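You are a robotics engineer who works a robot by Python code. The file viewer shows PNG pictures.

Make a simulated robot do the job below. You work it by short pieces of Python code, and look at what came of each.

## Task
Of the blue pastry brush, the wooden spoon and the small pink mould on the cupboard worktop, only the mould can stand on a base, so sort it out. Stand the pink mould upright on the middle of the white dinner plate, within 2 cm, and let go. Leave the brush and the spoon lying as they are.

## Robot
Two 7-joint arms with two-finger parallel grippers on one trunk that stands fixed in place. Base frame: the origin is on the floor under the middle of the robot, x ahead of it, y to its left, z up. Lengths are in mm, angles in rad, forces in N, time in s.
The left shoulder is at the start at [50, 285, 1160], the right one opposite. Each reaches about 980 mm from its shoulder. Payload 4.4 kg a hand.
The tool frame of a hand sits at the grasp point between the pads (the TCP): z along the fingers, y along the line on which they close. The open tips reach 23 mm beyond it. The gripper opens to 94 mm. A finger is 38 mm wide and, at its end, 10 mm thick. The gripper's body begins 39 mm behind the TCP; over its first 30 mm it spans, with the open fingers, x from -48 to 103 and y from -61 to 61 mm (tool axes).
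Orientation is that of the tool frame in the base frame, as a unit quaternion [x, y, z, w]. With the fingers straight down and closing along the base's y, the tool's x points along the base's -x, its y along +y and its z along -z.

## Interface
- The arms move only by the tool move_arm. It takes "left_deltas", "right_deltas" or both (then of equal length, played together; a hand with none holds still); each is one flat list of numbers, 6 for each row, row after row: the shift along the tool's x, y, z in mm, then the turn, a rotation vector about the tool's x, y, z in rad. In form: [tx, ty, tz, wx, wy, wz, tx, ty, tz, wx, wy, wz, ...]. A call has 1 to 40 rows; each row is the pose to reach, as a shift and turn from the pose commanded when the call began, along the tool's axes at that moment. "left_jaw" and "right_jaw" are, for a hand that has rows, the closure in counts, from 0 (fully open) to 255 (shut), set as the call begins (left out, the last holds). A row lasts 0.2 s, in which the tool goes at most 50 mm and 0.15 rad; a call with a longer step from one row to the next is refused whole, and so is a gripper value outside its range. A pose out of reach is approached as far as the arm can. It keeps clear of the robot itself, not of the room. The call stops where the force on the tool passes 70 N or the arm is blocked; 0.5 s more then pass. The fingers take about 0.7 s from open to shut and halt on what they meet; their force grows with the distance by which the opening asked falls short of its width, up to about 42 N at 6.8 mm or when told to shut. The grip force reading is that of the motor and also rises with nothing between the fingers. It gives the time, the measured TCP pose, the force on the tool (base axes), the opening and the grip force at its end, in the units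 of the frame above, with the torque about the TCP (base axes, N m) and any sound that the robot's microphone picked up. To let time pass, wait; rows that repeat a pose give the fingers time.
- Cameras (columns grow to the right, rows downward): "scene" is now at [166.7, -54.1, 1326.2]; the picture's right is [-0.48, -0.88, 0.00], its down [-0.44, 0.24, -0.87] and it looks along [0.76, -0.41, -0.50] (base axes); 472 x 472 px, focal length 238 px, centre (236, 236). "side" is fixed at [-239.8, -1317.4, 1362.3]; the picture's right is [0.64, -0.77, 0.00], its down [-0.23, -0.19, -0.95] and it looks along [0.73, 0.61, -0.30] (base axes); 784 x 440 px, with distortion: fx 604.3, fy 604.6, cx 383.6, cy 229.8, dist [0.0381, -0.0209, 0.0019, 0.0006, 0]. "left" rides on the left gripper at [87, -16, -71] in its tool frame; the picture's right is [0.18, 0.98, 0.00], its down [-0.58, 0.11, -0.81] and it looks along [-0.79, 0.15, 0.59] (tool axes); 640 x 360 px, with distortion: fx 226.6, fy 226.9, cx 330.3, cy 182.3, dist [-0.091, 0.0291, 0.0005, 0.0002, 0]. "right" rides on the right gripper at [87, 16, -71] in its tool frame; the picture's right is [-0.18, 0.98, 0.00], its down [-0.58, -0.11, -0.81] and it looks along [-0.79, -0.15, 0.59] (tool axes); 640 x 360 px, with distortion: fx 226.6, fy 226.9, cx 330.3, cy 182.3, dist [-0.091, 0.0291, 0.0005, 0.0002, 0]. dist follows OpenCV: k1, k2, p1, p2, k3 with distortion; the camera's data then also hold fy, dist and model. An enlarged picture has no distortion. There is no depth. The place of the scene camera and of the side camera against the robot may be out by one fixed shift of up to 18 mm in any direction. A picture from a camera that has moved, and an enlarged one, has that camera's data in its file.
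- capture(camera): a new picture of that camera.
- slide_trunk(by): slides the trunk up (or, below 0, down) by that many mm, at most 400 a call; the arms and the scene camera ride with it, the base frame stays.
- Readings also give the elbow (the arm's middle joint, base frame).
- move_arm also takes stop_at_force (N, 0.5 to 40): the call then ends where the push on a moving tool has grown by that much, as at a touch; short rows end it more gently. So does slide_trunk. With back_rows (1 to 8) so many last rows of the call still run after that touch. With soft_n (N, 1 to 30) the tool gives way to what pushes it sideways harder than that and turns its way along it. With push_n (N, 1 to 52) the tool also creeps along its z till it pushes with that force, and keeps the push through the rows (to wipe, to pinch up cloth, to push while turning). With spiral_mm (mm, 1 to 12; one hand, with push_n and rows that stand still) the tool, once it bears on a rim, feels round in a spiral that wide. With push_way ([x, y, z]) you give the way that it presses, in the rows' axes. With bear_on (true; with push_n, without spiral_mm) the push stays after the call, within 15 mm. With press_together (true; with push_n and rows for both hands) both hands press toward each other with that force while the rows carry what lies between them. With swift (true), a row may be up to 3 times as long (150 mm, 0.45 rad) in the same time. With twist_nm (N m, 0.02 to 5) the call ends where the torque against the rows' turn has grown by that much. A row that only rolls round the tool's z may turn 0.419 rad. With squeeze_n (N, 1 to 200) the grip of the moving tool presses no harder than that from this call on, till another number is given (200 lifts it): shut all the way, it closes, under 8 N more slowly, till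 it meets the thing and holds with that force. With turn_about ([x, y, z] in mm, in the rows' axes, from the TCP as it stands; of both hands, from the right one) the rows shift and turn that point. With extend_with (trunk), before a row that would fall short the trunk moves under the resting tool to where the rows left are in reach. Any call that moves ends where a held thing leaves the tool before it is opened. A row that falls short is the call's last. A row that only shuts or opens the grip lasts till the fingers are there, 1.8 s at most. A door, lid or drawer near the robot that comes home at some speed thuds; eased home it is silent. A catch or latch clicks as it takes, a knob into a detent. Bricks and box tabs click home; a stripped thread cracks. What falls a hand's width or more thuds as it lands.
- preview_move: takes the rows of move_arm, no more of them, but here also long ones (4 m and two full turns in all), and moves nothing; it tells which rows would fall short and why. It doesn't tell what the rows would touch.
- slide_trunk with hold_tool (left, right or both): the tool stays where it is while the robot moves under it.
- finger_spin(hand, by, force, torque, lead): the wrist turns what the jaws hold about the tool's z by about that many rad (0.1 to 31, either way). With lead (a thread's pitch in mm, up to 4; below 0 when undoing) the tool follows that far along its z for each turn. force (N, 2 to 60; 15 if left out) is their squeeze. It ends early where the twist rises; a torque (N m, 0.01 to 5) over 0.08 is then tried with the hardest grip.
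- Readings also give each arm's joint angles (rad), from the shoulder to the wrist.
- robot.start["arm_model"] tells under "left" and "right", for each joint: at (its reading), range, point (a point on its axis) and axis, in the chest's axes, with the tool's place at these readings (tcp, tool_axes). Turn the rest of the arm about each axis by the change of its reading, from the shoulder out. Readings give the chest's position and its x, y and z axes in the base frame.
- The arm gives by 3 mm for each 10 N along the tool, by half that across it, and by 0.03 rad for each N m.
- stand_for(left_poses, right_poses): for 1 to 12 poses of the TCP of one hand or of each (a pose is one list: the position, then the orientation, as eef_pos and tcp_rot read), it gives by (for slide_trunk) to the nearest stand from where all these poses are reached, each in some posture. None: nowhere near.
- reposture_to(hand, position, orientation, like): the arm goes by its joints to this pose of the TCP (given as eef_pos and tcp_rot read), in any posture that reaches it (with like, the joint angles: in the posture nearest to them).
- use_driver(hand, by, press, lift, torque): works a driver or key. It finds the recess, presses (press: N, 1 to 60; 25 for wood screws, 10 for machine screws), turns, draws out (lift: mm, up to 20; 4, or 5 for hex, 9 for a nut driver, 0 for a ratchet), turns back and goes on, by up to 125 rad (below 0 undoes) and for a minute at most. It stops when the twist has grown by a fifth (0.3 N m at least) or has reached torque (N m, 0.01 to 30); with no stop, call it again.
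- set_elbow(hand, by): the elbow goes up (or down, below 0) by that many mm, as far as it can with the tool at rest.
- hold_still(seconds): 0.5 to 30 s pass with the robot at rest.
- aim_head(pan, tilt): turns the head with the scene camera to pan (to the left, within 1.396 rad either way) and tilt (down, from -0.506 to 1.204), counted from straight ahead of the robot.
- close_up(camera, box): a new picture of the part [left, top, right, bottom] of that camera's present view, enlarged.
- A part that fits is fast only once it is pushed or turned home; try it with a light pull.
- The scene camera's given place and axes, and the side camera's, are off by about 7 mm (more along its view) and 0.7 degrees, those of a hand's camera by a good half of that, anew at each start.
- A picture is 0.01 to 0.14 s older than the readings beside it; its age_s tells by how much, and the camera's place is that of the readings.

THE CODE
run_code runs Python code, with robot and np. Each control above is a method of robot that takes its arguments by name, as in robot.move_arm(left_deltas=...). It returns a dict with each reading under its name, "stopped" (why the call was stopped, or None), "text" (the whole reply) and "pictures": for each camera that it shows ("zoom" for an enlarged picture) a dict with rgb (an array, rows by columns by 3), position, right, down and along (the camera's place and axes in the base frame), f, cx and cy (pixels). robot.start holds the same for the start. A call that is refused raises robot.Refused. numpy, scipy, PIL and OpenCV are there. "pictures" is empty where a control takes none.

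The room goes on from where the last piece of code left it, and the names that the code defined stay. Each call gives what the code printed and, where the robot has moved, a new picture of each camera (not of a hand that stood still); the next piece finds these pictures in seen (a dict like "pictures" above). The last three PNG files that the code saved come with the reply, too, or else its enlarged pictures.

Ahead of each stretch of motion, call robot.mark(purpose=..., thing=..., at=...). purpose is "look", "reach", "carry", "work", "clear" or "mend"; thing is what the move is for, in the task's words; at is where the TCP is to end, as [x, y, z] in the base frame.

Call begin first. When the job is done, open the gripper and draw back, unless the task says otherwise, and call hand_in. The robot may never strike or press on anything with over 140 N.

Request:
begin()

```text
The code runs in /workdir/runs/start0.
clock: 0.0
left_eef_pos: [584.6, -84.8, 1178.6]
left_tcp_rot: [0.0, 1.0, 0.0, 0.001]
left_ft_force: [0.8, 0.8, 0.8]
left_ft_torque: [0.04, 0.03, -0.02]
left_gripper_width: 93.9
left_finger_force: 0.0
left_joint angles: [1.766, 0.045, -1.389, 1.314, -1.426, 1.803, -1.838]
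left_elbow: [460.8, 284.5, 1243.1]
right_eef_pos: [354.4, -491.7, 1055.4]
right_tcp_rot: [0.001, 1.0, 0.001, -0.001]
right_ft_force: [1.2, 0.7, -0.2]
right_ft_torque: [0.01, 0.01, 0.0]
right_gripper_width: 94.0
right_finger_force: 0.0
right_joint angles: [-0.23, 1.318, 0.546, 2.3, 1.587, -1.963, 0.635]
right_elbow: [44.8, -693.5, 1061.8]
trunk travel left (down, up): [-239.0, 324.0]
chest position: [-0.1, -0.4, 1159.8]
chest axes: [[1.0, -0.0004, 0.0], [0.0004, 1.0, 0.0], [0.0, 0.0, 1.0]]
head pan, tilt: [-0.497, 0.525]
at 0 s; pictures: scene, right, left, side
```

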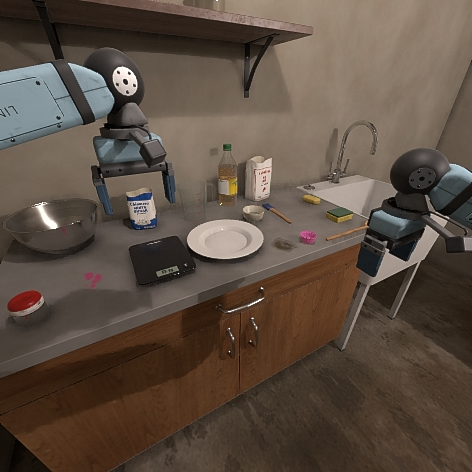

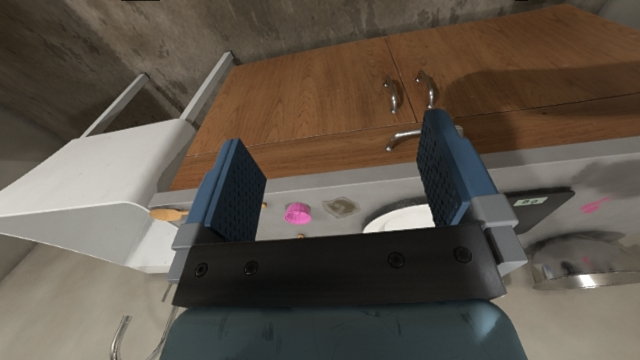

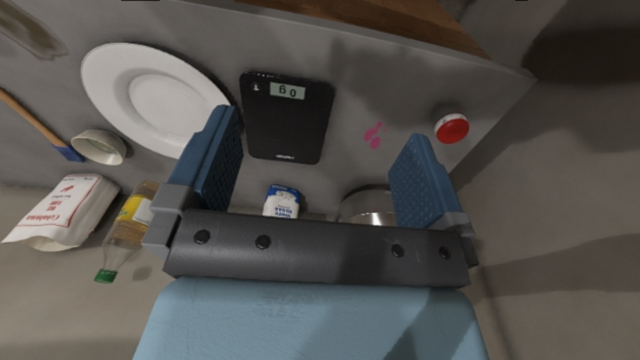

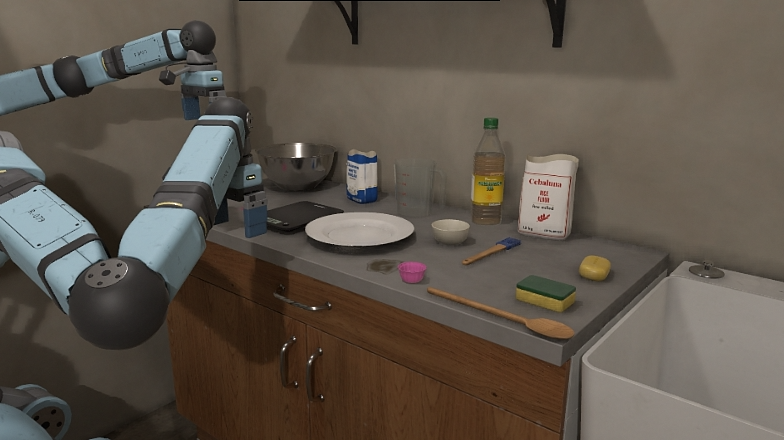

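```python
from PIL import Image
P=robot.start['pictures']
for k,v in P.items():
    print(k,{a:b for a,b in v.items() if a!='rgb'})
z1=robot.close_up(camera='side',box=[372,245,452,300])
z2=robot.close_up(camera='scene',box=[278,208,338,268])
z3=robot.close_up(camera='right',box=[260,185,340,240])
for i,z in enumerate([z1,z2,z3]):
    p=z['pictures']['zoom']
    print({a:b for a,b in p.items() if a!='rgb'},p['rgb'].shape)
    Image.fromarray(p['rgb']).save(f'z{i}.png')
print(robot.start['arm_model'])
```

```text
scene {'position': array([ 166.7,  -54.1, 1326.2]), 'right': array([-0.4778, -0.8785,  0.    ]), 'down': array([-0.4405,  0.2396, -0.8652]), 'along': array([ 0.7601, -0.4134, -0.5014]), 'f': 238.0, 'cx': 236.0, 'cy': 236.0, 'age_s': 0.036}
right {'position': array([ 267.4, -475.4, 1126.8]), 'right': array([1.855e-01, 9.826e-01, 7.000e-04]), 'down': array([ 0.5808, -0.1101,  0.8066]), 'along': array([ 0.7926, -0.1492, -0.5911]), 'f': 226.6, 'cx': 330.3, 'cy': 182.3, 'fy': 226.9, 'dist': array([-0.091 ,  0.0291,  0.0005,  0.0002,  0.    ]), 'model': 'radial', 'age_s': 0.04}
left {'position': array([ 496.2, -101.9, 1249.2]), 'right': array([-0.1838,  0.9829,  0.0013]), 'down': array([0.5822, 0.1078, 0.8059]), 'along': array([ 0.792 ,  0.1488, -0.5921]), 'f': 226.6, 'cx': 330.3, 'cy': 182.3, 'fy': 226.9, 'dist': array([-0.091 ,  0.0291,  0.0005,  0.0002,  0.    ]), 'model': 'radial', 'age_s': 0.049}
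side {'position': array([ -239.8, -1317.4,  1362.3]), 'right': array([ 0.6393, -0.769 ,  0.    ]), 'down': array([-0.2341, -0.1946, -0.9525]), 'along': array([ 0.7325,  0.6089, -0.3045]), 'f': 604.3, 'cx': 383.6, 'cy': 229.8, 'fy': 604.6, 'dist': array([ 0.0381, -0.0209,  0.0019,  0.0006,  0.    ]), 'model': 'radial', 'age_s': 0.043}
{'position': array([ -239.8, -1317.4,  1362.3]), 'right': array([ 0.6393, -0.769 ,  0.    ]), 'down': array([-0.2341, -0.1946, -0.9525]), 'along': array([ 0.7325,  0.6089, -0.3045]), 'f': 4876.5, 'cx': 162.8, 'cy': -122.5, 'age_s': 0.043} (443, 784, 3)
{'position': array([ 166.7,  -54.1, 1326.2]), 'right': array([-0.4778, -0.8785,  0.    ]), 'down': array([-0.4405,  0.2396, -0.8652]), 'along': array([ 0.7601, -0.4134, -0.5014]), 'f': 1872.2, 'cx': -330.4, 'cy': 220.3, 'age_s': 0.036} (472, 472, 3)
{'position': array([ 267.4, -475.4, 1126.8]), 'right': array([1.855e-01, 9.826e-01, 7.000e-04]), 'down': array([ 0.5808, -0.1101,  0.8066]), 'along': array([ 0.7926, -0.1492, -0.5911]), 'f': 1457.0, 'cx': 518.0, 'cy': -17.5, 'age_s': 0.04} (358, 640, 3)
{'left': {'at': [1.7668, 0.04608, -1.38858, 1.31353, -1.42558, 1.8031, -1.83836], 'range': [[-1.15192, 2.96706], [-0.40143, 2.56563], [-2.56563, 2.56563], [0.03491, 2.51327], [-2.86234, 2.86234], [-2.00713, 2.00713], [-3.00197, 3.00197]], 'point': [[50.0, 209.4, 0.0], [50.0, 285.0, 0.0], [173.5, 290.8, 24.5], [461.7, 284.7, 85.5], [513.6, 170.5, 117.7], [583.8, -84.8, 180.3], [583.8, -84.8, 125.3]], 'axis': [[0.0, -1.0, 0.0], [-0.1948, 0.0, 0.9808], [-0.9798, -0.046, -0.1946], [0.1998, -0.1811, -0.963], [-0.258, 0.9384, -0.23], [0.9642, 0.2651, 0.0], [0.0001, -0.0002, 1.0]], 'slides': [False, False, False, False, False, False, False], 'tcp': [583.8, -84.7, 18.3], 'tool_axes': [[-1.0, -0.0008, 0.0001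], [-0.0008, 1.0, 0.0002], [-0.0001, 0.0002, -1.0]]}, 'right': {'at': [-0.22969, 1.31842, 0.54664, 2.29982, 1.5872, -1.96367, 0.63547], 'range': [[-1.15192, 2.96706], [-0.40143, 2.56563], [-2.56563, 2.56563], [0.03491, 2.51327], [-2.86234, 2.86234], [-2.00713, 2.00713], [-3.00197, 3.00197]], 'point': [[50.0, -209.4, 0.0], [50.0, -285.0, 0.0], [42.8, -407.0, -30.6], [45.0, -694.3, -96.2], [152.0, -640.3, -47.0], [354.3, -491.2, 57.1], [354.3, -491.2, 2.1]], 'axis': [[0.0, -1.0, 0.0], [-0.9737, 0.0, 0.2277], [-0.0569, -0.9683, -0.2432], [-0.3178, -0.2134, 0.9239], [0.7438, 0.5482, 0.3824], [0.5931, -0.8051, 0.0004], [-0.0001, -0.0005, -1.0]], 'slides': [False, False, False, False, False, False, False], 'tcp': [354.3, -491.3, -104.9], 'tool_axes': [[-1.0, 0.0005, 0.0001], [0.0005, 1.0, -0.0005], [-0.0001, -0.0005, -1.0]]}}
at 0 s; pictures: z0.png, z1.png, z2.png
```

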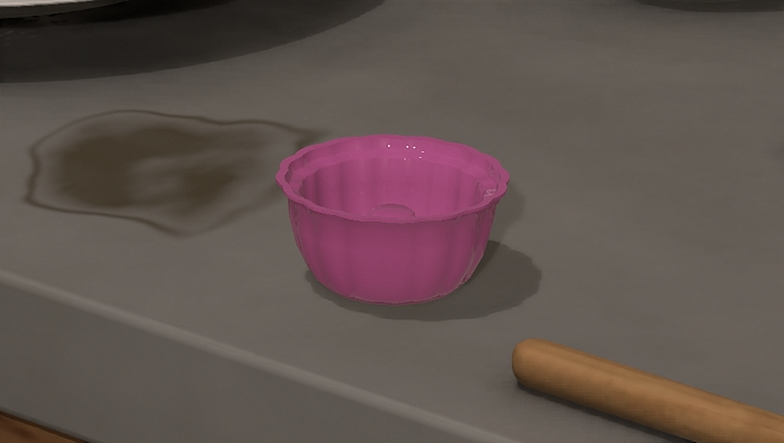

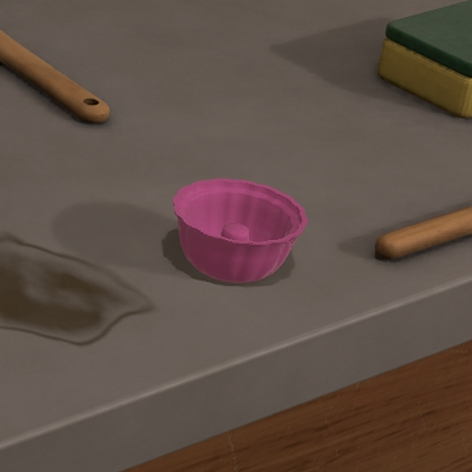

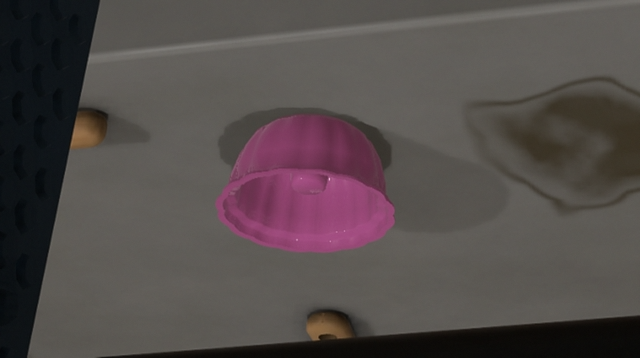

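```python
import cv2
def ray(p,u,v):
    if 'dist' in p:
        K=np.array([[p['f'],0,p['cx']],[0,p.get('fy',p['f']),p['cy']],[0,0,1]])
        x,y=cv2.undistortPoints(np.array([[[u,v]]],float),K,np.array(p['dist']))[0,0]
    else:
        x,y=(u-p['cx'])/p['f'],(v-p['cy'])/p['f']
    d=np.array(p['along'])+x*np.array(p['right'])+y*np.array(p['down'])
    return np.array(p['position']),d/np.linalg.norm(d)
def tri(rs):
    A=0;b=0
    for o,d in rs:
        M=np.eye(3)-np.outer(d,d);A=A+M;b=b+M@o
    x=np.linalg.solve(A,b)
    return x,[round(float(np.linalg.norm(np.cross(x-o,d))),1) for o,d in rs]
def onz(p,u,v,z):
    o,d=ray(p,u,v);return o+d*(z-o[2])/d[2]
Z=[z['pictures']['zoom'] for z in (z1,z2,z3)]
rs=[ray(Z[0],393,178),ray(Z[1],240,212),ray(Z[2],306,210)]
c,e=tri(rs);print(c,e)
for p,w in zip(Z,[234,136,179]):
    print(w/p['f']*np.dot(c-p['position'],p['along']))
print(tri(rs[:2]),tri(rs[1:]),tri([rs[0],rs[2]]))
print('spoon tip',tri([ray(Z[0],520,362),ray(Z[1],380,247),ray(Z[2],104,126)]))
y1=robot.close_up(camera='side',box=[295,195,425,268])
y2=robot.close_up(camera='scene',box=[180,195,270,285])
y3=robot.close_up(camera='left',box=[40,25,280,170])
Y=[]
for i,z in enumerate([y1,y2,y3]):
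    p=z['pictures']['zoom'];Y.append(p)
    Image.fromarray(p['rgb']).save(f'y{i}.png')
```

```text
[ 682.10559501 -624.63658893  908.8402968 ] [5.4, 1.1, 6.5]
59.271265198139744
60.792753572781656
58.94563790538345
(array([ 683.23061718, -624.71982487,  911.96398703]), [2.1, 2.1]) (array([ 683.67376367, -626.45471542,  904.60817871]), [3.7, 3.7]) (array([ 681.96824352, -624.45492844,  908.29594575]), [5.9, 5.9])
spoon tip (array([ 652.73695124, -686.4940466 ,  886.80345204]), [3.8, 2.5, 6.3])
at 0 s; pictures: y0.png, y1.png, y2.png
```

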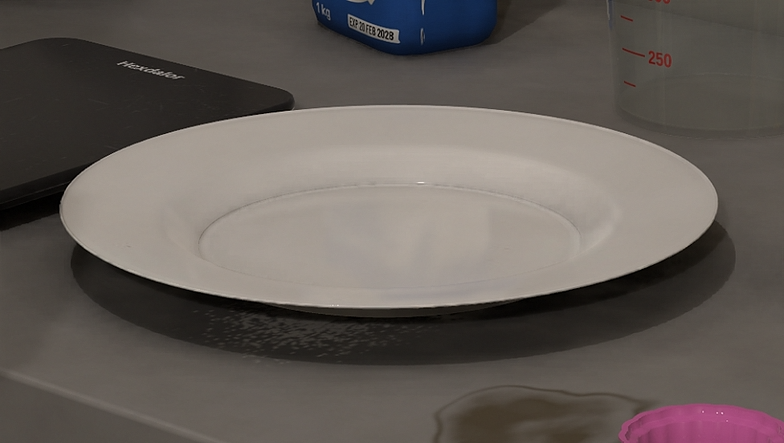

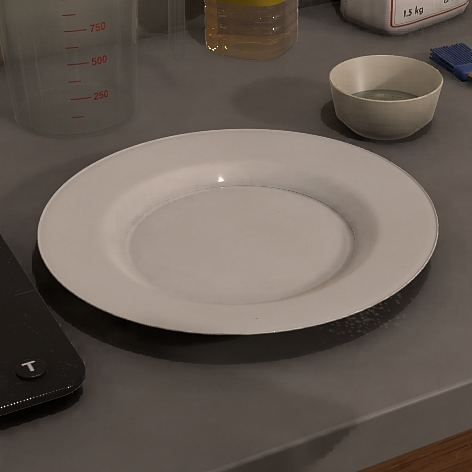

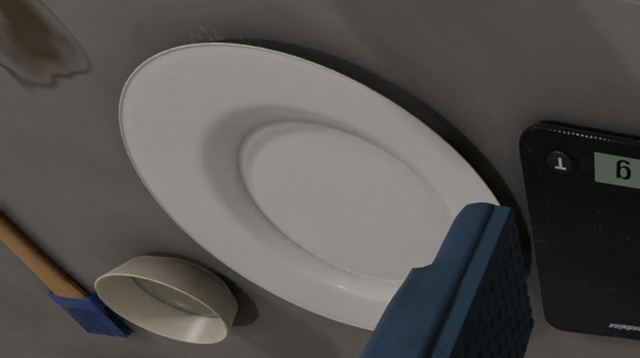

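```python
from scipy.optimize import least_squares
rim=[[(60,208),(718,203),(390,105),(390,309),(200,124),(200,289),(600,126),(600,281)],
     [(38,232),(438,226),(240,128),(240,334),(100,162),(100,309),(380,155),(380,299)],
     [(120,110),(210,42),(300,58),(400,108),(490,190),(370,329),(300,307),(200,244),(140,173)]]
well=[[(200,245),(580,240),(390,185),(300,193),(500,195)],
      [(130,247),(355,240),(240,185),(240,304),(180,196),(320,201)],
      [(239,163),(300,122),(360,139),(420,181),(380,280),(300,247),(260,208)]]
def circ(pts):
    pts=np.array(pts)[:,:2]
    A=np.c_[2*pts,np.ones(len(pts))];b=(pts**2).sum(1)
    s=np.linalg.lstsq(A,b,rcond=None)[0];r=np.sqrt(s[2]+s[0]**2+s[1]**2)
    return s[:2].round(1),round(r,1),round(np.std(np.linalg.norm(pts-s[:2],axis=1)),2)
def fit(cams,sets,x0):
    def f(x):
        return [np.linalg.norm(onz(p,u,v,x[2])[:2]-x[:2])-x[3] for p,s in zip(cams,sets) for u,v in s]
    r=least_squares(f,x0);return r.x.round(1),np.std(r.fun).round(2)
print(fit(Y,rim,[780,-370,900,120]));print(fit(Y,well,[780,-370,880,60]))
for z in (890,900,910):
    print(z,[circ([onz(p,u,v,z) for u,v in s]) for p,s in zip(Y,rim)])
for z in (875,885,895):
    print(z,[circ([onz(p,u,v,z) for u,v in s]) for p,s in zip(Y,well)])
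from scipy.spatial.transform import Rotation as R
print(robot.stand_for(right_poses=[[682,-625,900,0,1,0,0],[682,-625,1000,0,1,0,0],[775,-355,900,0,1,0,0],[775,-355,1000,0,1,0,0]])['text'])
```

```text
(array([ 806.1, -355.7,  913.5,  131. ]), np.float64(8.8))
(array([ 805.3, -357.4,  895.8,   75.4]), np.float64(7.73))
890 [(array([ 872.3, -311.9]), np.float64(142.9), np.float64(1.71)), (array([ 843.6, -379.5]), np.float64(138.3), np.float64(1.46)), (array([ 816.7, -367.1]), np.float64(134.6), np.float64(0.85))]
900 [(array([ 848.7, -333.2]), np.float64(139.9), np.float64(1.67)), (array([ 828. , -372.1]), np.float64(135.2), np.float64(1.43)), (array([ 807.8, -359.7]), np.float64(130.8), np.float64(0.83))]
910 [(array([ 825.2, -354.5]), np.float64(136.8), np.float64(1.64)), (array([ 812.5, -364.6]), np.float64(132.0), np.float64(1.39)), (array([ 798.9, -352.3]), np.float64(127.1), np.float64(0.8))]
875 [(array([ 860.7, -322.3]), np.float64(81.2), np.float64(0.18)), (array([ 837.5, -378.1]), np.float64(78.7), np.float64(0.71)), (array([ 814.1, -366.1]), np.float64(76.0), np.float64(0.58))]
885 [(array([ 838.1, -342.7]), np.float64(79.5), np.float64(0.17)), (array([ 822.6, -370.9]), np.float64(77.0), np.float64(0.7)), (array([ 805.7, -359. ]), np.float64(74.0), np.float64(0.56))]
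895 [(array([ 815.5, -363.1]), np.float64(77.9), np.float64(0.17)), (array([ 807.8, -363.8]), np.float64(75.3), np.float64(0.68)), (array([ 797.2, -352. ]), np.float64(72.0), np.float64(0.55))]
by: 0.0
at 0 s; pictures: scene, side
```

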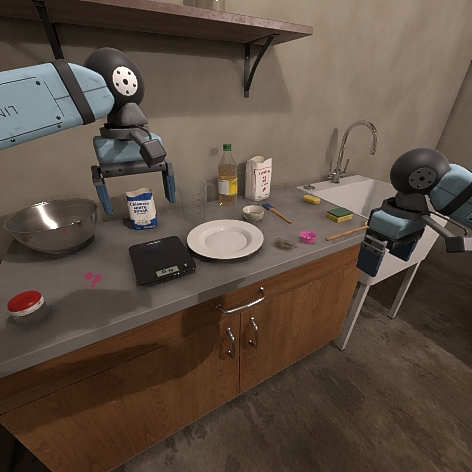

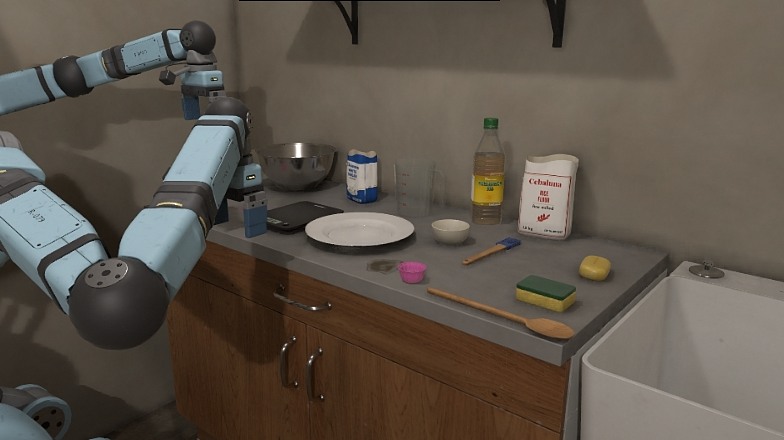

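```python
cur={'p':np.array(robot.start['right_eef_pos'],float),'R':R.from_quat(robot.start['right_tcp_rot'])}
DOWN=R.from_quat([0,1,0,0])
def rows_for(pts,Rt=DOWN):
    out=[];n=len(pts)
    w=(cur['R'].inv()*Rt).as_rotvec()
    for i,p in enumerate(pts):
        out+=list(cur['R'].inv().apply(np.array(p)-cur['p']))+list(w*(i+1)/n)
    return [float(x) for x in out]
def ease(n): 
    t=np.arange(1,n+1)/n;return t*t*(3-2*t)
def bez(ctrl,n):
    ctrl=np.array(ctrl,float);ts=np.linspace(0,1,400);pts=[]
    for t in ts:
        q=ctrl.copy()
        while len(q)>1:q=q[:-1]*(1-t)+q[1:]*t
        pts.append(q[0])
    pts=np.array(pts);s=np.r_[0,np.cumsum(np.linalg.norm(np.diff(pts,axis=0),axis=1))]
    return np.array([[np.interp(e*s[-1],s,pts[:,k]) for k in range(3)] for e in ease(n)])
def go(pts,Rt=DOWN,**kw):
    r=robot.move_arm(right_deltas=rows_for(pts,Rt),**kw)
    cur['p']=np.array(r['right_eef_pos'],float);cur['R']=R.from_quat(r['right_tcp_rot'])
    print(r['text']);return r
tgt=[680,-624,965]
path=bez([cur['p'],[640,-610,1045],tgt],14)
pv=robot.preview_move(right_deltas=rows_for(list(path)+[[682,-625,908],[682,-625,980],[803,-357,980],[803,-357,915]]))
print(pv['text'])
```

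```text
right hand would fall short: row 17, 18 (row 17: joint 1, 2 at its end (1 is at the shoulder); short by 114.0 mm and 0.0 rad; another posture of the arm reaches the last pose; with extend_with the robot looks for a place from which the rows are in reach)
at 0 s; pictures: scene, side
```

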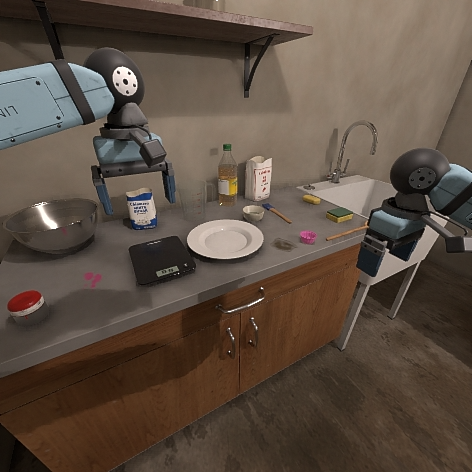

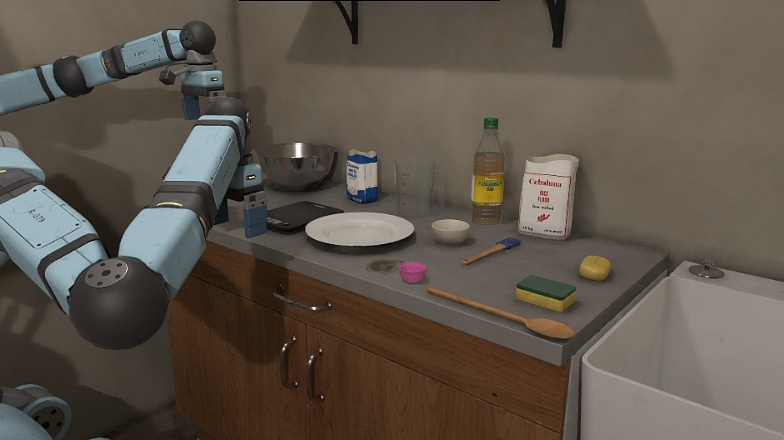

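```python
M=robot.start['arm_model']['right'];chest=np.array([-0.1,-0.4,1159.8])
q0=np.array(M['at']);lo,hi=np.array(M['range']).T
def fk(q):
    Rr=np.eye(3);t=np.zeros(3);J=[]
    for i in range(7):
        p=np.array(M['point'][i]);a=np.array(M['axis'][i]);a=a/np.linalg.norm(a)
        J.append(Rr@p+t+chest)
        Ri=R.from_rotvec(a*(q[i]-q0[i])).as_matrix()
        t=Rr@(p-Ri@p)+t;Rr=Rr@Ri
    return Rr@np.array(M['tcp'])+t+chest,Rr@np.array(M['tool_axes']).T,np.array(J)
def ik(p,Rt,qs,q1=None,w=0.02):
    def f(q):
        a,b,J=fk(q)
        r=list((a-p)/100)+list(R.from_matrix(b@Rt.as_matrix().T).as_rotvec()*3)+list(w*(q-qs))
        if q1 is not None:r.append(q[0]-q1)
        return r
    r=least_squares(f,np.clip(qs,lo+1e-3,hi-1e-3),bounds=(lo,hi));return r.x,np.linalg.norm(fk(r.x)[0]-p)
np.set_printoptions(precision=2,suppress=True,linewidth=150)
for name,p in (('pre',[680,-624,985]),('grasp',[682,-625,908]),('plate',[803,-357,915])):
    for q1 in (0.4,0.6,0.8,1.0,1.2,1.5):
        q,e=ik(np.array(p,float),DOWN,np.array([q1,0.8,1.4,1.3,1.5,-1.6,0.6]),q1)
        s=''
        if name=='pre':
            tr=np.array([fk(q0+(q-q0)*t)[0] for t in np.linspace(0,1,21)])
            d=(tr[-1]-tr[0]);d/=np.linalg.norm(d)
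            s=f"dev {np.linalg.norm(np.cross(tr-tr[0],d),axis=1).max():.0f} zmin {tr[:,2].min():.0f} mid {tr[10]}"
        print(name,q,round(e,1),'elbow',fk(q)[2][3],s)
```

```text
pre [ 0.86  0.72 -0.17  1.2   0.66 -2.01 -0.14] 15.1 elbow [ 304.4  -559.74  968.04] dev 70 zmin 972 mid [ 502.74 -629.27 1008.21]
pre [ 0.89  0.73 -0.2   1.17  0.68 -2.01 -0.13] 9.6 elbow [ 308.74 -561.12  975.99] dev 70 zmin 974 mid [ 505.66 -629.86 1007.61]
pre [ 0.92  0.73 -0.24  1.15  0.7  -2.01 -0.13] 4.0 elbow [ 312.83 -562.92  984.71] dev 70 zmin 975 mid [ 508.64 -629.97 1006.81]
pre [ 1.    0.84 -0.48  1.12  0.92 -1.93 -0.05] 0.0 elbow [ 302.14 -590.68 1018.43] dev 52 zmin 975 mid [ 515.3  -610.13  999.93]
pre [ 1.2   0.98 -0.95  1.12  1.25 -1.75  0.05] 0.0 elbow [ 285.05 -624.82 1080.42] dev 37 zmin 965 mid [ 524.19 -570.46  985.59]
pre [ 1.5   1.04 -1.48  1.12  1.53 -1.58  0.08] 0.0 elbow [ 279.68 -637.23 1144.77] dev 73 zmin 948 mid [ 532.3  -525.29  966.59]
grasp [ 0.77  0.59 -0.    1.15  0.45 -1.96 -0.25] 12.2 elbow [ 306.84 -520.28  923.97] 
grasp [ 0.79  0.59 -0.    1.12  0.43 -1.96 -0.26] 6.5 elbow [ 313.78 -517.41  928.83] 
grasp [ 0.82  0.59 -0.02  1.09  0.43 -1.96 -0.27] 0.7 elbow [ 319.46 -517.32  935.4 ] 
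grasp [ 1.    0.91 -0.75  1.08  1.1  -1.7   0.  ] 0.0 elbow [ 284.26 -607.92 1026.14] 
grasp [ 1.2   0.99 -1.16  1.08  1.35 -1.56  0.05] 0.0 elbow [ 281.55 -626.61 1077.82] 
grasp [ 1.5   1.01 -1.69  1.08  1.62 -1.39  0.07] 0.0 elbow [ 287.65 -631.65 1139.95] 
plate [ 0.97  0.11 -0.    0.99  0.07 -1.93 -0.06] 17.4 elbow [ 404.65 -330.6   938.64] 
plate [ 0.99  0.11 -0.    0.96  0.06 -1.92 -0.06] 12.2 elbow [ 409.12 -330.22  945.88] 
plate [ 1.01  0.11 -0.    0.92  0.06 -1.92 -0.07] 6.8 elbow [ 413.74 -330.02  953.81] 
plate [ 1.03  0.11 -0.02  0.88  0.08 -1.91 -0.06] 1.1 elbow [ 418.36 -332.81  962.83] 
plate [ 1.2   0.43 -0.89  0.87  0.97 -1.72  0.27] 0.0 elbow [ 415.64 -447.46 1030.29] 
plate [ 1.5   0.52 -1.66  0.87  1.6  -1.44  0.35] 0.0 elbow [ 423.98 -475.14 1130.31]
at 0 s; pictures: none, as the robot has not moved
```

```python
tgt=np.array([680,-624,980.])
q,e=ik(tgt,DOWN,np.array([1.1,0.92,-0.72,1.12,1.09,-1.84,0.0]),1.1)
tr=np.array([fk(q0+(q-q0)*t)[0] for t in np.linspace(0,1,11)]);print(q,tr)
robot.mark(purpose='reach',thing='small pink mould',at=[682,-625,908])
r=robot.reposture_to(hand='right',position=tgt.tolist(),orientation=[0,1,0,0],like=q.tolist())
print(r['text'])
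cur['p']=np.array(r['right_eef_pos'],float);cur['R']=R.from_quat(r['right_tcp_rot'])
```

```text
[ 1.1   0.93 -0.76  1.12  1.13 -1.81  0.02] [[ 354.2  -491.7  1054.9 ]
 [ 387.25 -516.65 1045.68]
 [ 420.13 -539.24 1033.4 ]
 [ 453.26 -558.52 1019.06]
 [ 486.84 -574.02 1003.99]
 [ 520.82 -585.84  989.64]
 [ 554.87 -594.59  977.54]
 [ 588.51 -601.35  969.17]
 [ 621.08 -607.49  965.91]
 [ 651.87 -614.55  969.1 ]
 [ 680.   -624.    980.  ]]
clock: 3.7
left_eef_pos: [584.6, -84.8, 1178.6]
left_tcp_rot: [0.0, 1.0, 0.0, 0.001]
left_ft_force: [0.0, 0.2, 0.3]
left_ft_torque: [0.01, 0.03, 0.02]
left_gripper_width: 93.9
left_finger_force: 0.1
left_joint angles: [1.768, 0.045, -1.388, 1.312, -1.426, 1.803, -1.84]
left_elbow: [460.8, 284.5, 1243.1]
right_eef_pos: [680.7, -624.6, 980.6]
right_tcp_rot: [0.002, 1.0, 0.001, 0.0]
right_ft_force: [0.6, 0.4, -0.1]
right_ft_torque: [-0.02, 0.01, 0.01]
right_gripper_width: 94.0
right_finger_force: 0.0
right_joint angles: [1.105, 0.935, -0.766, 1.124, 1.134, -1.81, 0.026]
right_elbow: [290.1, -615.6, 1052.4]
trunk travel left (down, up): [-239.0, 324.0]
chest position: [-0.1, -0.4, 1159.6]
chest axes: [[1.0, 0.0, 0.0], [0.0, 1.0, 0.0], [0.0, 0.0, 1.0]]
head pan, tilt: [-0.497, 0.525]
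at 4 s; pictures: scene, right, side
```

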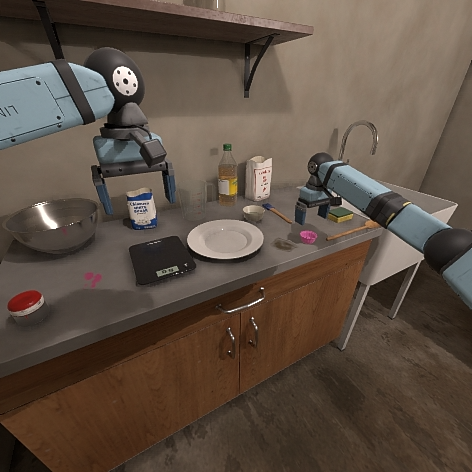

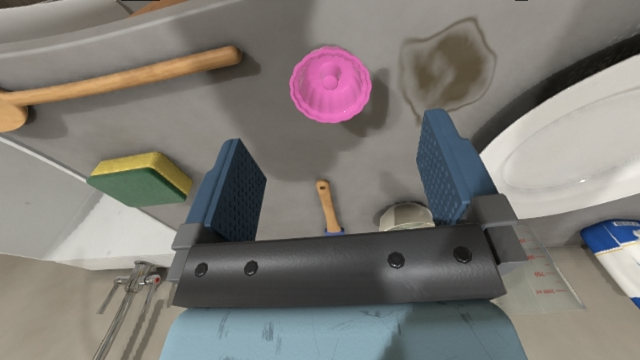

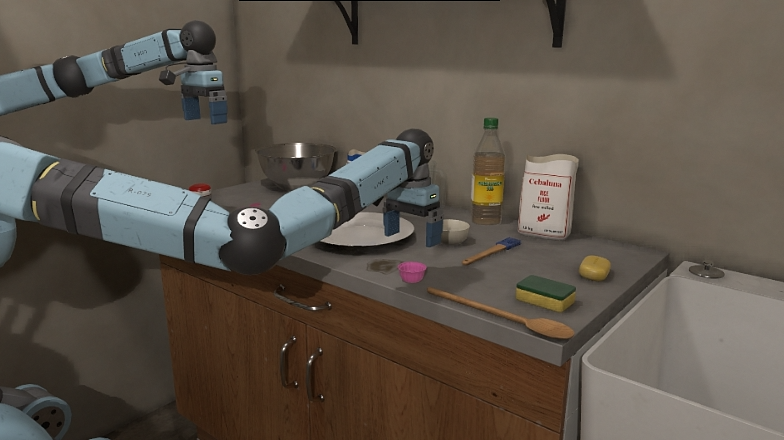

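```python
S1=dict(seen)
a=robot.close_up(camera='right',box=[230,25,430,140])['pictures']['zoom']
b=robot.close_up(camera='side',box=[340,190,500,300])['pictures']['zoom']
c2=robot.close_up(camera='right',box=[440,30,640,230])['pictures']['zoom']
for n,p in (('a',a),('b',b),('c',c2)):Image.fromarray(p['rgb']).save(n+'.png')
def pinkmask(p):
    im=p['rgb'].astype(int);m=((im[...,0]-im[...,1]>40)&(im[...,2]-im[...,1]>15)).astype(np.uint8)
    cs,_=cv2.findContours(m,cv2.RETR_EXTERNAL,cv2.CHAIN_APPROX_NONE);return max(cs,key=cv2.contourArea)[:,0]
ct=pinkmask(a)
for z in (900,905,910,915):
    print(z,circ([onz(a,u,v,z) for u,v in ct[::3]]))
cc=circ([onz(a,u,v,908) for u,v in ct[::3]])[0];d=np.r_[cc,908]-a['position'];ra=(a['position'],d/np.linalg.norm(d))
for k in range(3):print(tri([ra,rs[k]]))
print('spoon tip',onz(S1['right'],241,55,885))
print(robot.preview_move(right_deltas=rows_for([[682,-625,908],[682,-625,980],[803,-357,980],[803,-357,915],[803,-357,1000],[700,-400,1050]]))['text'])
```

```text
900 (array([ 683.2, -624.3]), np.float64(29.9), np.float64(0.48))
905 (array([ 680.2, -623.7]), np.float64(28.9), np.float64(0.47))
910 (array([ 677.2, -623.1]), np.float64(27.9), np.float64(0.45))
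915 (array([ 674.2, -622.6]), np.float64(26.9), np.float64(0.44))
(array([ 678.65, -625.18,  913.51]), [3.8, 3.8])
(array([ 678.23, -622.38,  911.43]), [1.8, 1.8])
(array([ 681.87, -624.58,  901.8 ]), [0.5, 0.5])
spoon tip [ 651.59 -683.66  885.  ]
every row is in reach
at 4 s; pictures: scene, side, a.png, b.png, c.png
```

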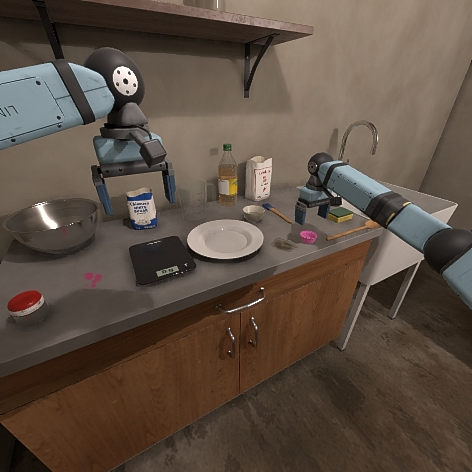

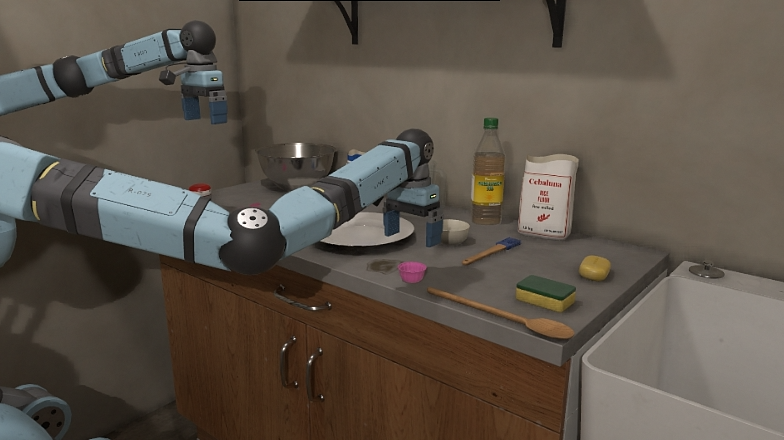

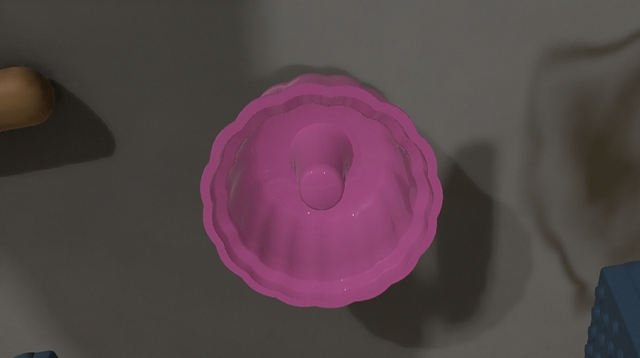

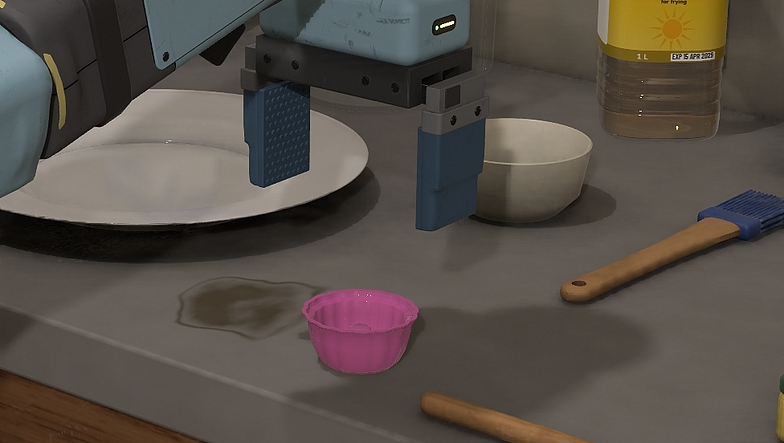

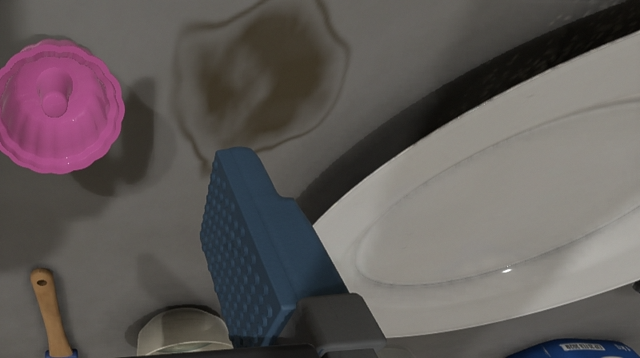

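```python
def proj(p,X):
    d=np.array(X)-p['position'];z=d@p['along']
    return np.array([p['cx']+p['f']*(d@p['right'])/z,p['cy']+p['f']*(d@p['down'])/z])
for dx in (-19,19):
    for dy in (47,-57):
        print(dx,dy,proj(b,cur['p']+[dx,dy,-23]))
obs={(-19,47):(263,187),(19,47):(310,171),(-19,-57):(428,231),(19,-57):(476,213)}
off=np.mean([proj(b,cur['p']+[k[0],k[1],-23])-v for k,v in obs.items()],0);print('off',off)
print('rim',tri([ra,ray(b,361+off[0],310+off[1])]))
for z in (868,872,876,880):print(z,proj(b,[681-0.8*20,-624-0.6*20,z])-off)
wl=[(357,255),(400,286),(500,271),(600,234),(400,202),(500,143),(600,109)]
for z in (875,880,885,890):print(z,circ([onz(c2,u,v,z) for u,v in wl]))
```

```text
-19 47 [259.98 220.85]
-19 -57 [427.46 266.29]
19 47 [306.63 202.32]
19 -57 [472.68 245.72]
off [-2.56 33.29]
rim (array([ 684.9 , -624.33,  896.13]), [0.7, 0.7])
868 [356.02 378.43]
872 [356.13 371.11]
876 [356.24 363.77]
880 [356.35 356.41]
875 (array([ 823.9, -348.9]), np.float64(80.9), np.float64(1.12))
880 (array([ 817.3, -356.2]), np.float64(78.6), np.float64(1.08))
885 (array([ 810.8, -363.5]), np.float64(76.3), np.float64(1.05))
890 (array([ 804.2, -370.9]), np.float64(74.0), np.float64(1.02))
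at 4 s; pictures: none, as the robot has not moved
```

```python
g=np.array([683,-624.3,902.])
robot.mark(purpose='reach',thing='small pink mould',at=g.tolist())
r=go(bez([cur['p'],g],6),right_jaw=38)
if r['stopped'] is None and abs(r['right_ft_force'][2])<4:
    r=go([g],right_jaw=255,squeeze_n=10)
    Image.fromarray(robot.close_up(camera='side',box=[360,225,470,300])['pictures']['zoom']['rgb']).save('g.png')
```

```text
clock: 6.1
left_eef_pos: [584.8, -85.0, 1178.4]
left_tcp_rot: [0.0, 1.0, 0.0, 0.001]
left_ft_force: [-0.3, 0.1, 0.3]
left_ft_torque: [-0.03, -0.01, -0.02]
left_gripper_width: 93.9
left_finger_force: 0.1
left_joint angles: [1.768, 0.045, -1.388, 1.312, -1.426, 1.803, -1.84]
left_elbow: [460.8, 284.5, 1243.1]
right_eef_pos: [683.7, -623.9, 900.5]
right_tcp_rot: [-0.002, 1.0, 0.0, 0.0]
right_ft_force: [-0.2, -0.5, -0.7]
right_ft_torque: [0.02, 0.0, -0.01]
right_gripper_width: 79.9
right_finger_force: 0.1
right_joint angles: [1.0, 0.908, -0.77, 1.077, 1.114, -1.682, -0.002]
right_elbow: [285.2, -609.1, 1026.8]
right joints allow a turn about the tool's z of: [3.142, -2.967]
trunk travel left (down, up): [-239.0, 324.0]
chest position: [0.2, -0.6, 1159.6]
chest axes: [[1.0, 0.0, -0.0003], [0.0, 1.0, 0.0002], [0.0003, -0.0002, 1.0]]
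head pan, tilt: [-0.497, 0.525]
clock: 7.4
left_eef_pos: [584.6, -84.8, 1178.6]
left_tcp_rot: [0.0, 1.0, 0.0, 0.001]
left_ft_force: [-0.4, 0.7, -0.4]
left_ft_torque: [0.0, 0.02, -0.03]
left_gripper_width: 93.9
left_finger_force: 0.0
left_joint angles: [1.766, 0.045, -1.388, 1.312, -1.426, 1.803, -1.84]
left_elbow: [460.8, 284.5, 1243.1]
right_eef_pos: [682.8, -623.7, 902.6]
right_tcp_rot: [0.002, 1.0, 0.0, 0.001]
right_ft_force: [-0.7, -0.4, 0.0]
right_ft_torque: [0.0, 0.0, 0.0]
right_gripper_width: 65.0
right_finger_force: 0.0
right_joint angles: [0.998, 0.913, -0.766, 1.086, 1.115, -1.686, 0.01]
right_elbow: [284.4, -610.0, 1024.8]
right joints allow a turn about the tool's z of: [3.142, -2.967]
trunk travel left (down, up): [-239.0, 324.0]
chest position: [-0.1, -0.4, 1159.7]
chest axes: [[1.0, 0.0, 0.0], [0.0, 1.0, 0.0], [0.0, 0.0, 1.0]]
head pan, tilt: [-0.497, 0.525]
at 8 s; pictures: scene, right, side, g.png
```

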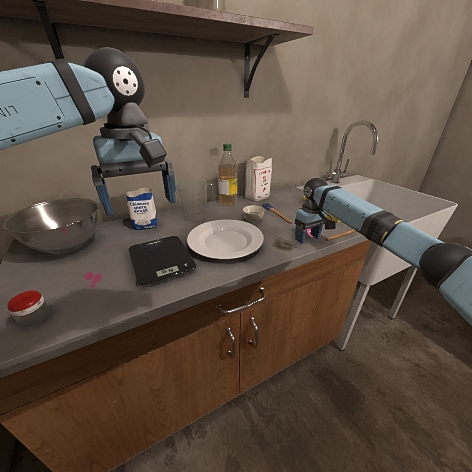

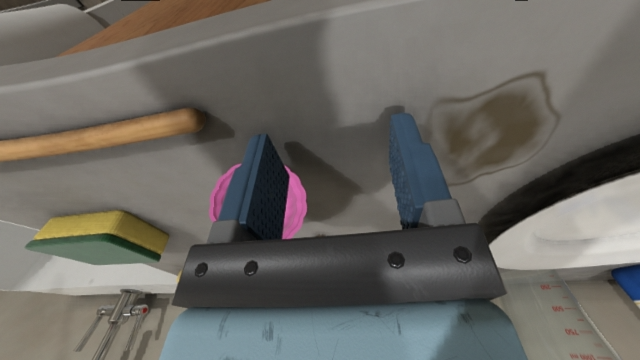

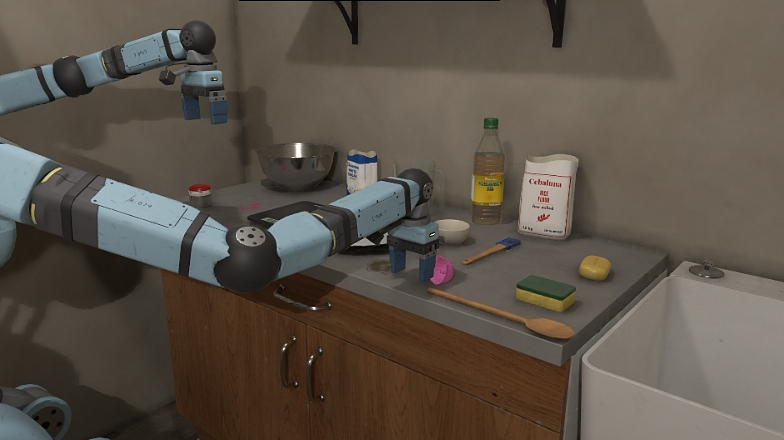

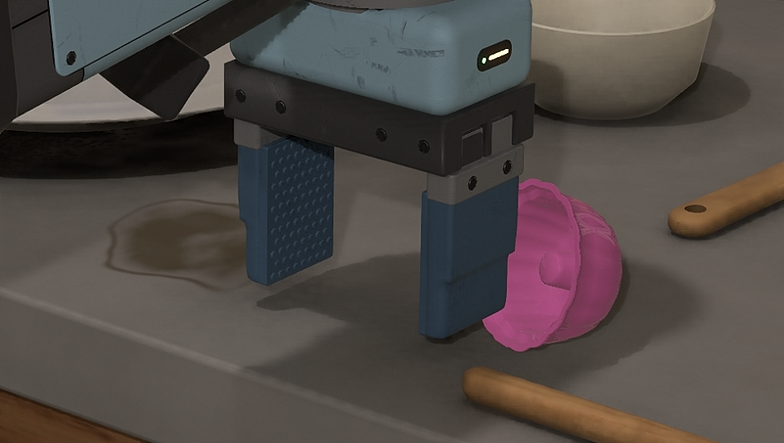

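```python
print(r['stopped'],r['pictures'].keys(),[k for k in r])
S2=dict(seen)
a2=robot.close_up(camera='right',box=[160,90,480,270])
print(a2['text'])
b2=robot.close_up(camera='side',box=[370,225,490,305])['pictures']['zoom']
s2=robot.close_up(camera='scene',box=[278,200,348,270])['pictures']['zoom']
for n,p in (('a',a2['pictures']['zoom']),('b',b2),('c',s2)):Image.fromarray(p['rgb']).save(n+'2.png')
```

```text
None dict_keys([]) ['stopped', 'text', 'clock', 'left_eef_pos', 'left_tcp_rot', 'left_ft_force', 'left_ft_torque', 'left_gripper_width', 'left_finger_force', 'left_joint angles', 'left_elbow', 'right_eef_pos', 'right_tcp_rot', 'right_ft_force', 'right_ft_torque', 'right_gripper_width', 'right_finger_force', 'right_joint angles', 'right_elbow', "right joints allow a turn about the tool's z of", 'trunk travel left (down, up)', 'chest position', 'chest axes', 'head pan, tilt', 'pictures']
1.88 times; it has an f, cx and cy of its own
at 10 s; pictures: a2.png, b2.png, c2.png
```

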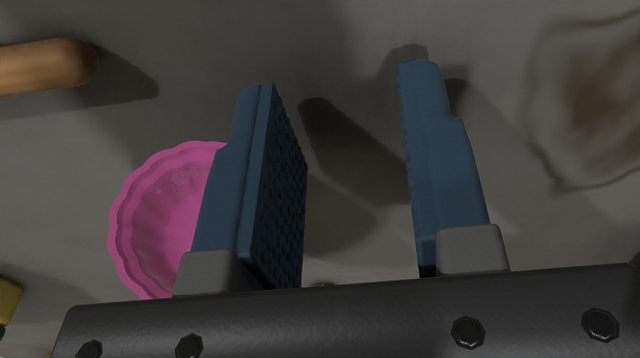

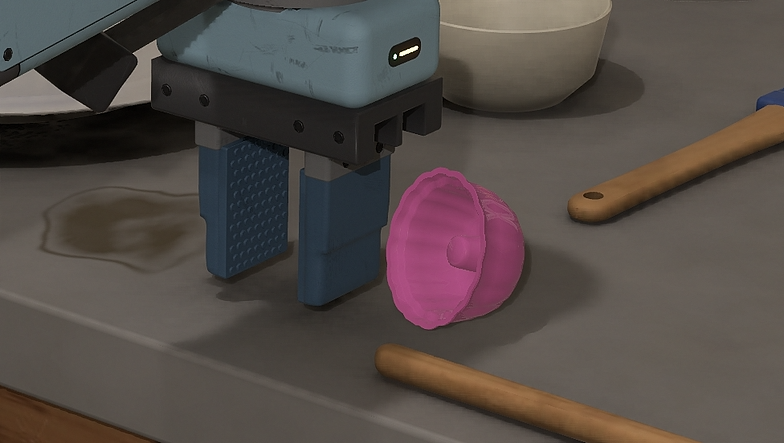

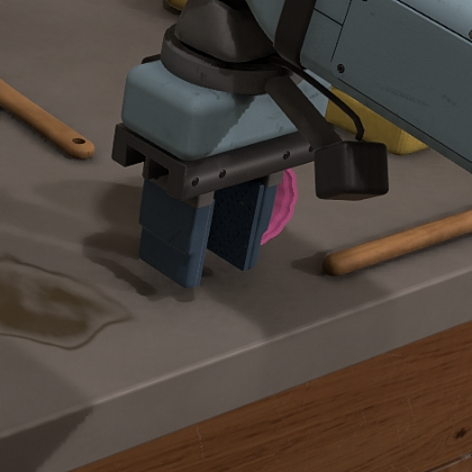

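```python
a3=robot.close_up(camera='right',box=[160,110,400,245])['pictures']['zoom']
b3=robot.close_up(camera='side',box=[390,240,480,295])['pictures']['zoom']
s3=robot.close_up(camera='scene',box=[290,210,340,260])['pictures']['zoom']
for n,p in (('a',a3),('b',b3),('c',s3)):Image.fromarray(p['rgb']).save(n+'3.png')
```

```text
at 11 s; pictures: a3.png, b3.png, c3.png
```

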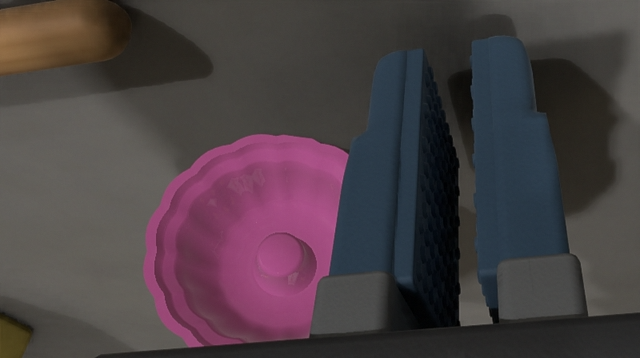

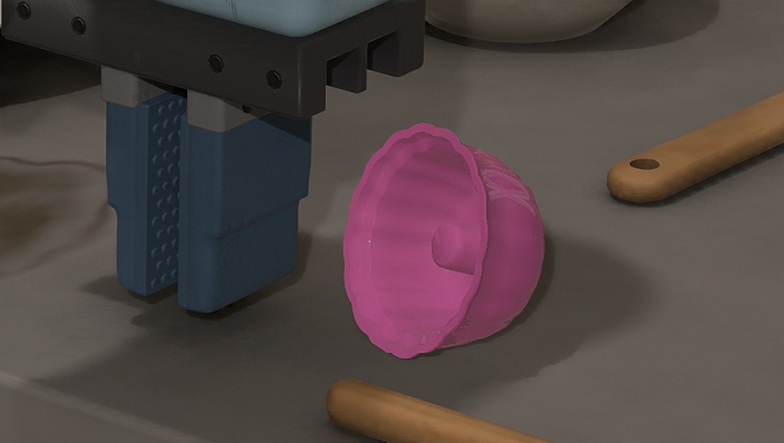

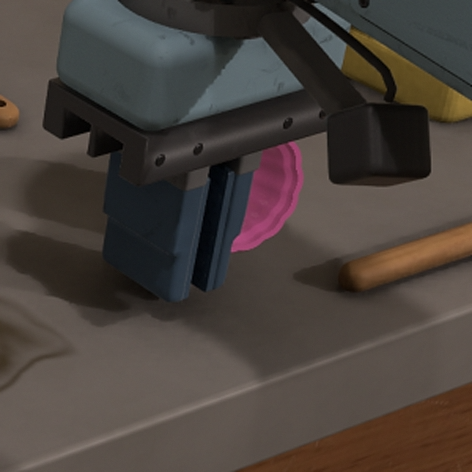

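```python
true0=np.array([683,-624.3,900.])
def shift_for(o,d,X):
    v=X-o;return v-d*(v@d)
sh_side=shift_for(*rs[0],true0);sh_scene=shift_for(*rs[1],true0);print(sh_side,sh_scene)
def cor(p,s):
    q=dict(p);q['position']=p['position']+s;return q
sets=[(cor(b3,sh_side),[(425,123),(390,134),(365,168),(350,205),(344,250),(349,300),(365,335),(400,358),(435,349),(465,318),(483,270),(488,220),(481,175),(462,140)]),
(a3,[(270,134),(215,147),(180,172),(158,205),(145,255),(152,300),(180,343),(320,141),(348,152)]),
(cor(s3,sh_scene),[(296,143),(303,180),(297,208),(280,228),(260,243),(235,251)])]
def nrm(az,el):return np.array([np.cos(el)*np.cos(az),np.cos(el)*np.sin(az),np.sin(el)])
def fitrim(sets,x0,rad=29.7):
    th=np.linspace(0,2*np.pi,1440)
    def f(x):
        n=nrm(x[3],x[4]);u=np.cross(n,[0.01,0.3,1]);u/=np.linalg.norm(u);v=np.cross(n,u)
        C=x[:3]+rad*(np.outer(np.cos(th),u)+np.outer(np.sin(th),v));res=[]
        for p,s in sets:
            for uv in s:
                o,d=ray(p,*uv);res.append(np.linalg.norm(np.cross(C-o,d),axis=1).min())
        return res
    r=least_squares(f,x0,x_scale=[1,1,1,.03,.03],diff_step=1e-5);return r.x,np.sqrt(np.mean(r.fun**2))
for ss in (sets,sets[:2]):
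    x,e=fitrim(ss,[710,-660,898,np.pi,0.3]);print(x[:3],np.degrees(x[3:]),nrm(*x[3:]),e)
SS=cor(P['side'],sh_side)
print('spoon tip',onz(SS,428,290,877),'spoon bowl',onz(SS,550,328,878),'brush end',onz(SS,464,263,874),'brush head',onz(SS,520,241,875))
print('sponge',[onz(SS,*uv,870) for uv in ((516,298),(561,313),(576,301))],'bowl',onz(SS,451,241,870),'jug',onz(SS,414,212,870),'bottle',onz(SS,487,221,870))
print('edge',onz(SS,220,240,870),onz(SS,561,347,870))
```

```text
[ -4.6   -1.73 -12.15] [-2.25  3.56 -7.67]
[ 704.68 -673.28  900.85] [158.54  15.54] [-0.9   0.35  0.27] 0.6762467473237409
[ 704.65 -673.3   900.89] [158.63  15.34] [-0.9   0.35  0.26] 0.70891253763434
spoon tip [ 651.78 -687.28  877.  ] spoon bowl [ 651.75 -941.32  878.  ] brush end [ 829.65 -656.98  874.  ] brush head [1042.52 -681.45  875.  ]
sponge [array([ 742.49, -830.18,  870.  ]), array([ 735.43, -924.2 ,  870.  ]), array([ 803.4 , -923.68,  870.  ])] bowl [ 947.26 -544.59  870.  ] jug [1095.65 -318.8   870.  ] bottle [1152.03 -525.48  870.  ]
edge [ 588.69 -100.2   870.  ] [ 615.71 -977.7   870.  ]
at 11 s; pictures: none, as the robot has not moved
```

```python
mc=x[:3].copy();az,el=x[3],x[4]
def toolR(yaw,th):
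    a=np.array([np.cos(yaw),np.sin(yaw),0]);up=np.array([0,0,1.])
    zt=a*np.sin(th)-up*np.cos(th);xt=-a*np.cos(th)-up*np.sin(th)
    return R.from_matrix(np.c_[xt,np.cross(zt,xt),zt])
def rows_pose(poses):
    out=[]
    for p,Rt in poses:
        out+=list(cur['R'].inv().apply(np.array(p)-cur['p']))+list((cur['R'].inv()*Rt).as_rotvec())
    return [float(v) for v in out]
def gop(poses,**kw):
    r=robot.move_arm(right_deltas=rows_pose(poses),**kw)
    cur['p']=np.array(r['right_eef_pos'],float);cur['R']=R.from_quat(r['right_tcp_rot'])
    print('\n'.join(l for l in r['text'].split('\n') if not l.startswith(('left','chest','head'))),'\nstopped:',r['stopped']);return r
yaw=az-np.pi;th=np.radians(35)
Rg=toolR(yaw,th);zt=Rg.apply([0,0,1]);G=mc-12*zt;PRE=G-60*zt
the=th-(np.pi/2-el);print(G,PRE,np.degrees([yaw,the]))
for ye in (-21,-50,-70,-80,-90,-110):
    Re=toolR(np.radians(ye),the)
    ps=[(PRE,Rg),(G,Rg),(G+[0,0,60],Rg),([803,-365,980],Re),([803,-365,915],Re),(np.array([803,-365,915])-100*Re.apply([0,0,1]),Re)]
    print(ye,robot.preview_move(right_deltas=rows_pose(ps))['text'])
    q,e=ik(np.array([803,-365,915.]),Re,np.array(r['right_joint angles']));print('   ',q,round(e,1),fk(q)[2][3])
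```

```text
[ 698.24 -670.79  910.72] [ 666.19 -658.25  959.87] [-21.37 -39.66]
-21 right hand would fall short: row 4, 5, 6 (row 4: joint 4, 6 at its end (1 is at the shoulder); short by 48.0 mm and 0.192 rad; no clear posture reaches the last pose from here; with extend_with the robot looks for a place from which the rows are in reach)
    [ 1.47  0.18 -2.19  0.11  2.4  -2.01  0.31] 36.3 [ 462.59 -344.79 1105.31]
-50 right hand would fall short: row 4, 5, 6 (row 4: joint 6 at its end (1 is at the shoulder); short by 25.0 mm and 0.105 rad; no clear posture reaches the last pose from here; with extend_with the robot looks for a place from which the rows are in reach)
    [ 1.39  0.22 -0.71  0.1   1.21 -1.95  0.79] 17.9 [ 458.49 -365.1  1100.6 ]
-70 right hand would fall short: row 6 (row 6: the arm is stretched; short by 72.0 mm and 0.0 rad; no clear posture reaches the last pose from here; it does with the tool turned by [-0.244, -0.401, -0.227] rad about the base axes; with extend_with the robot looks for a place from which the rows are in reach)
    [ 1.3   0.3  -0.61  0.3   1.29 -1.84  1.18] 0.0 [ 443.58 -399.9  1066.49]
-80 every row is in reach
    [ 1.19  0.38 -0.57  0.54  1.35 -1.77  1.43] 0.0 [ 422.28 -430.19 1028.77]
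-90 every row is in reach
    [ 1.11  0.42 -0.53  0.7   1.36 -1.68  1.64] 0.0 [ 404.56 -449.09 1004.16]
-110 every row is in reach
    [ 0.98  0.47 -0.45  0.94  1.28 -1.5   2.02] 0.0 [ 374.28 -468.62  964.83]
at 11 s; pictures: scene, right, side
```

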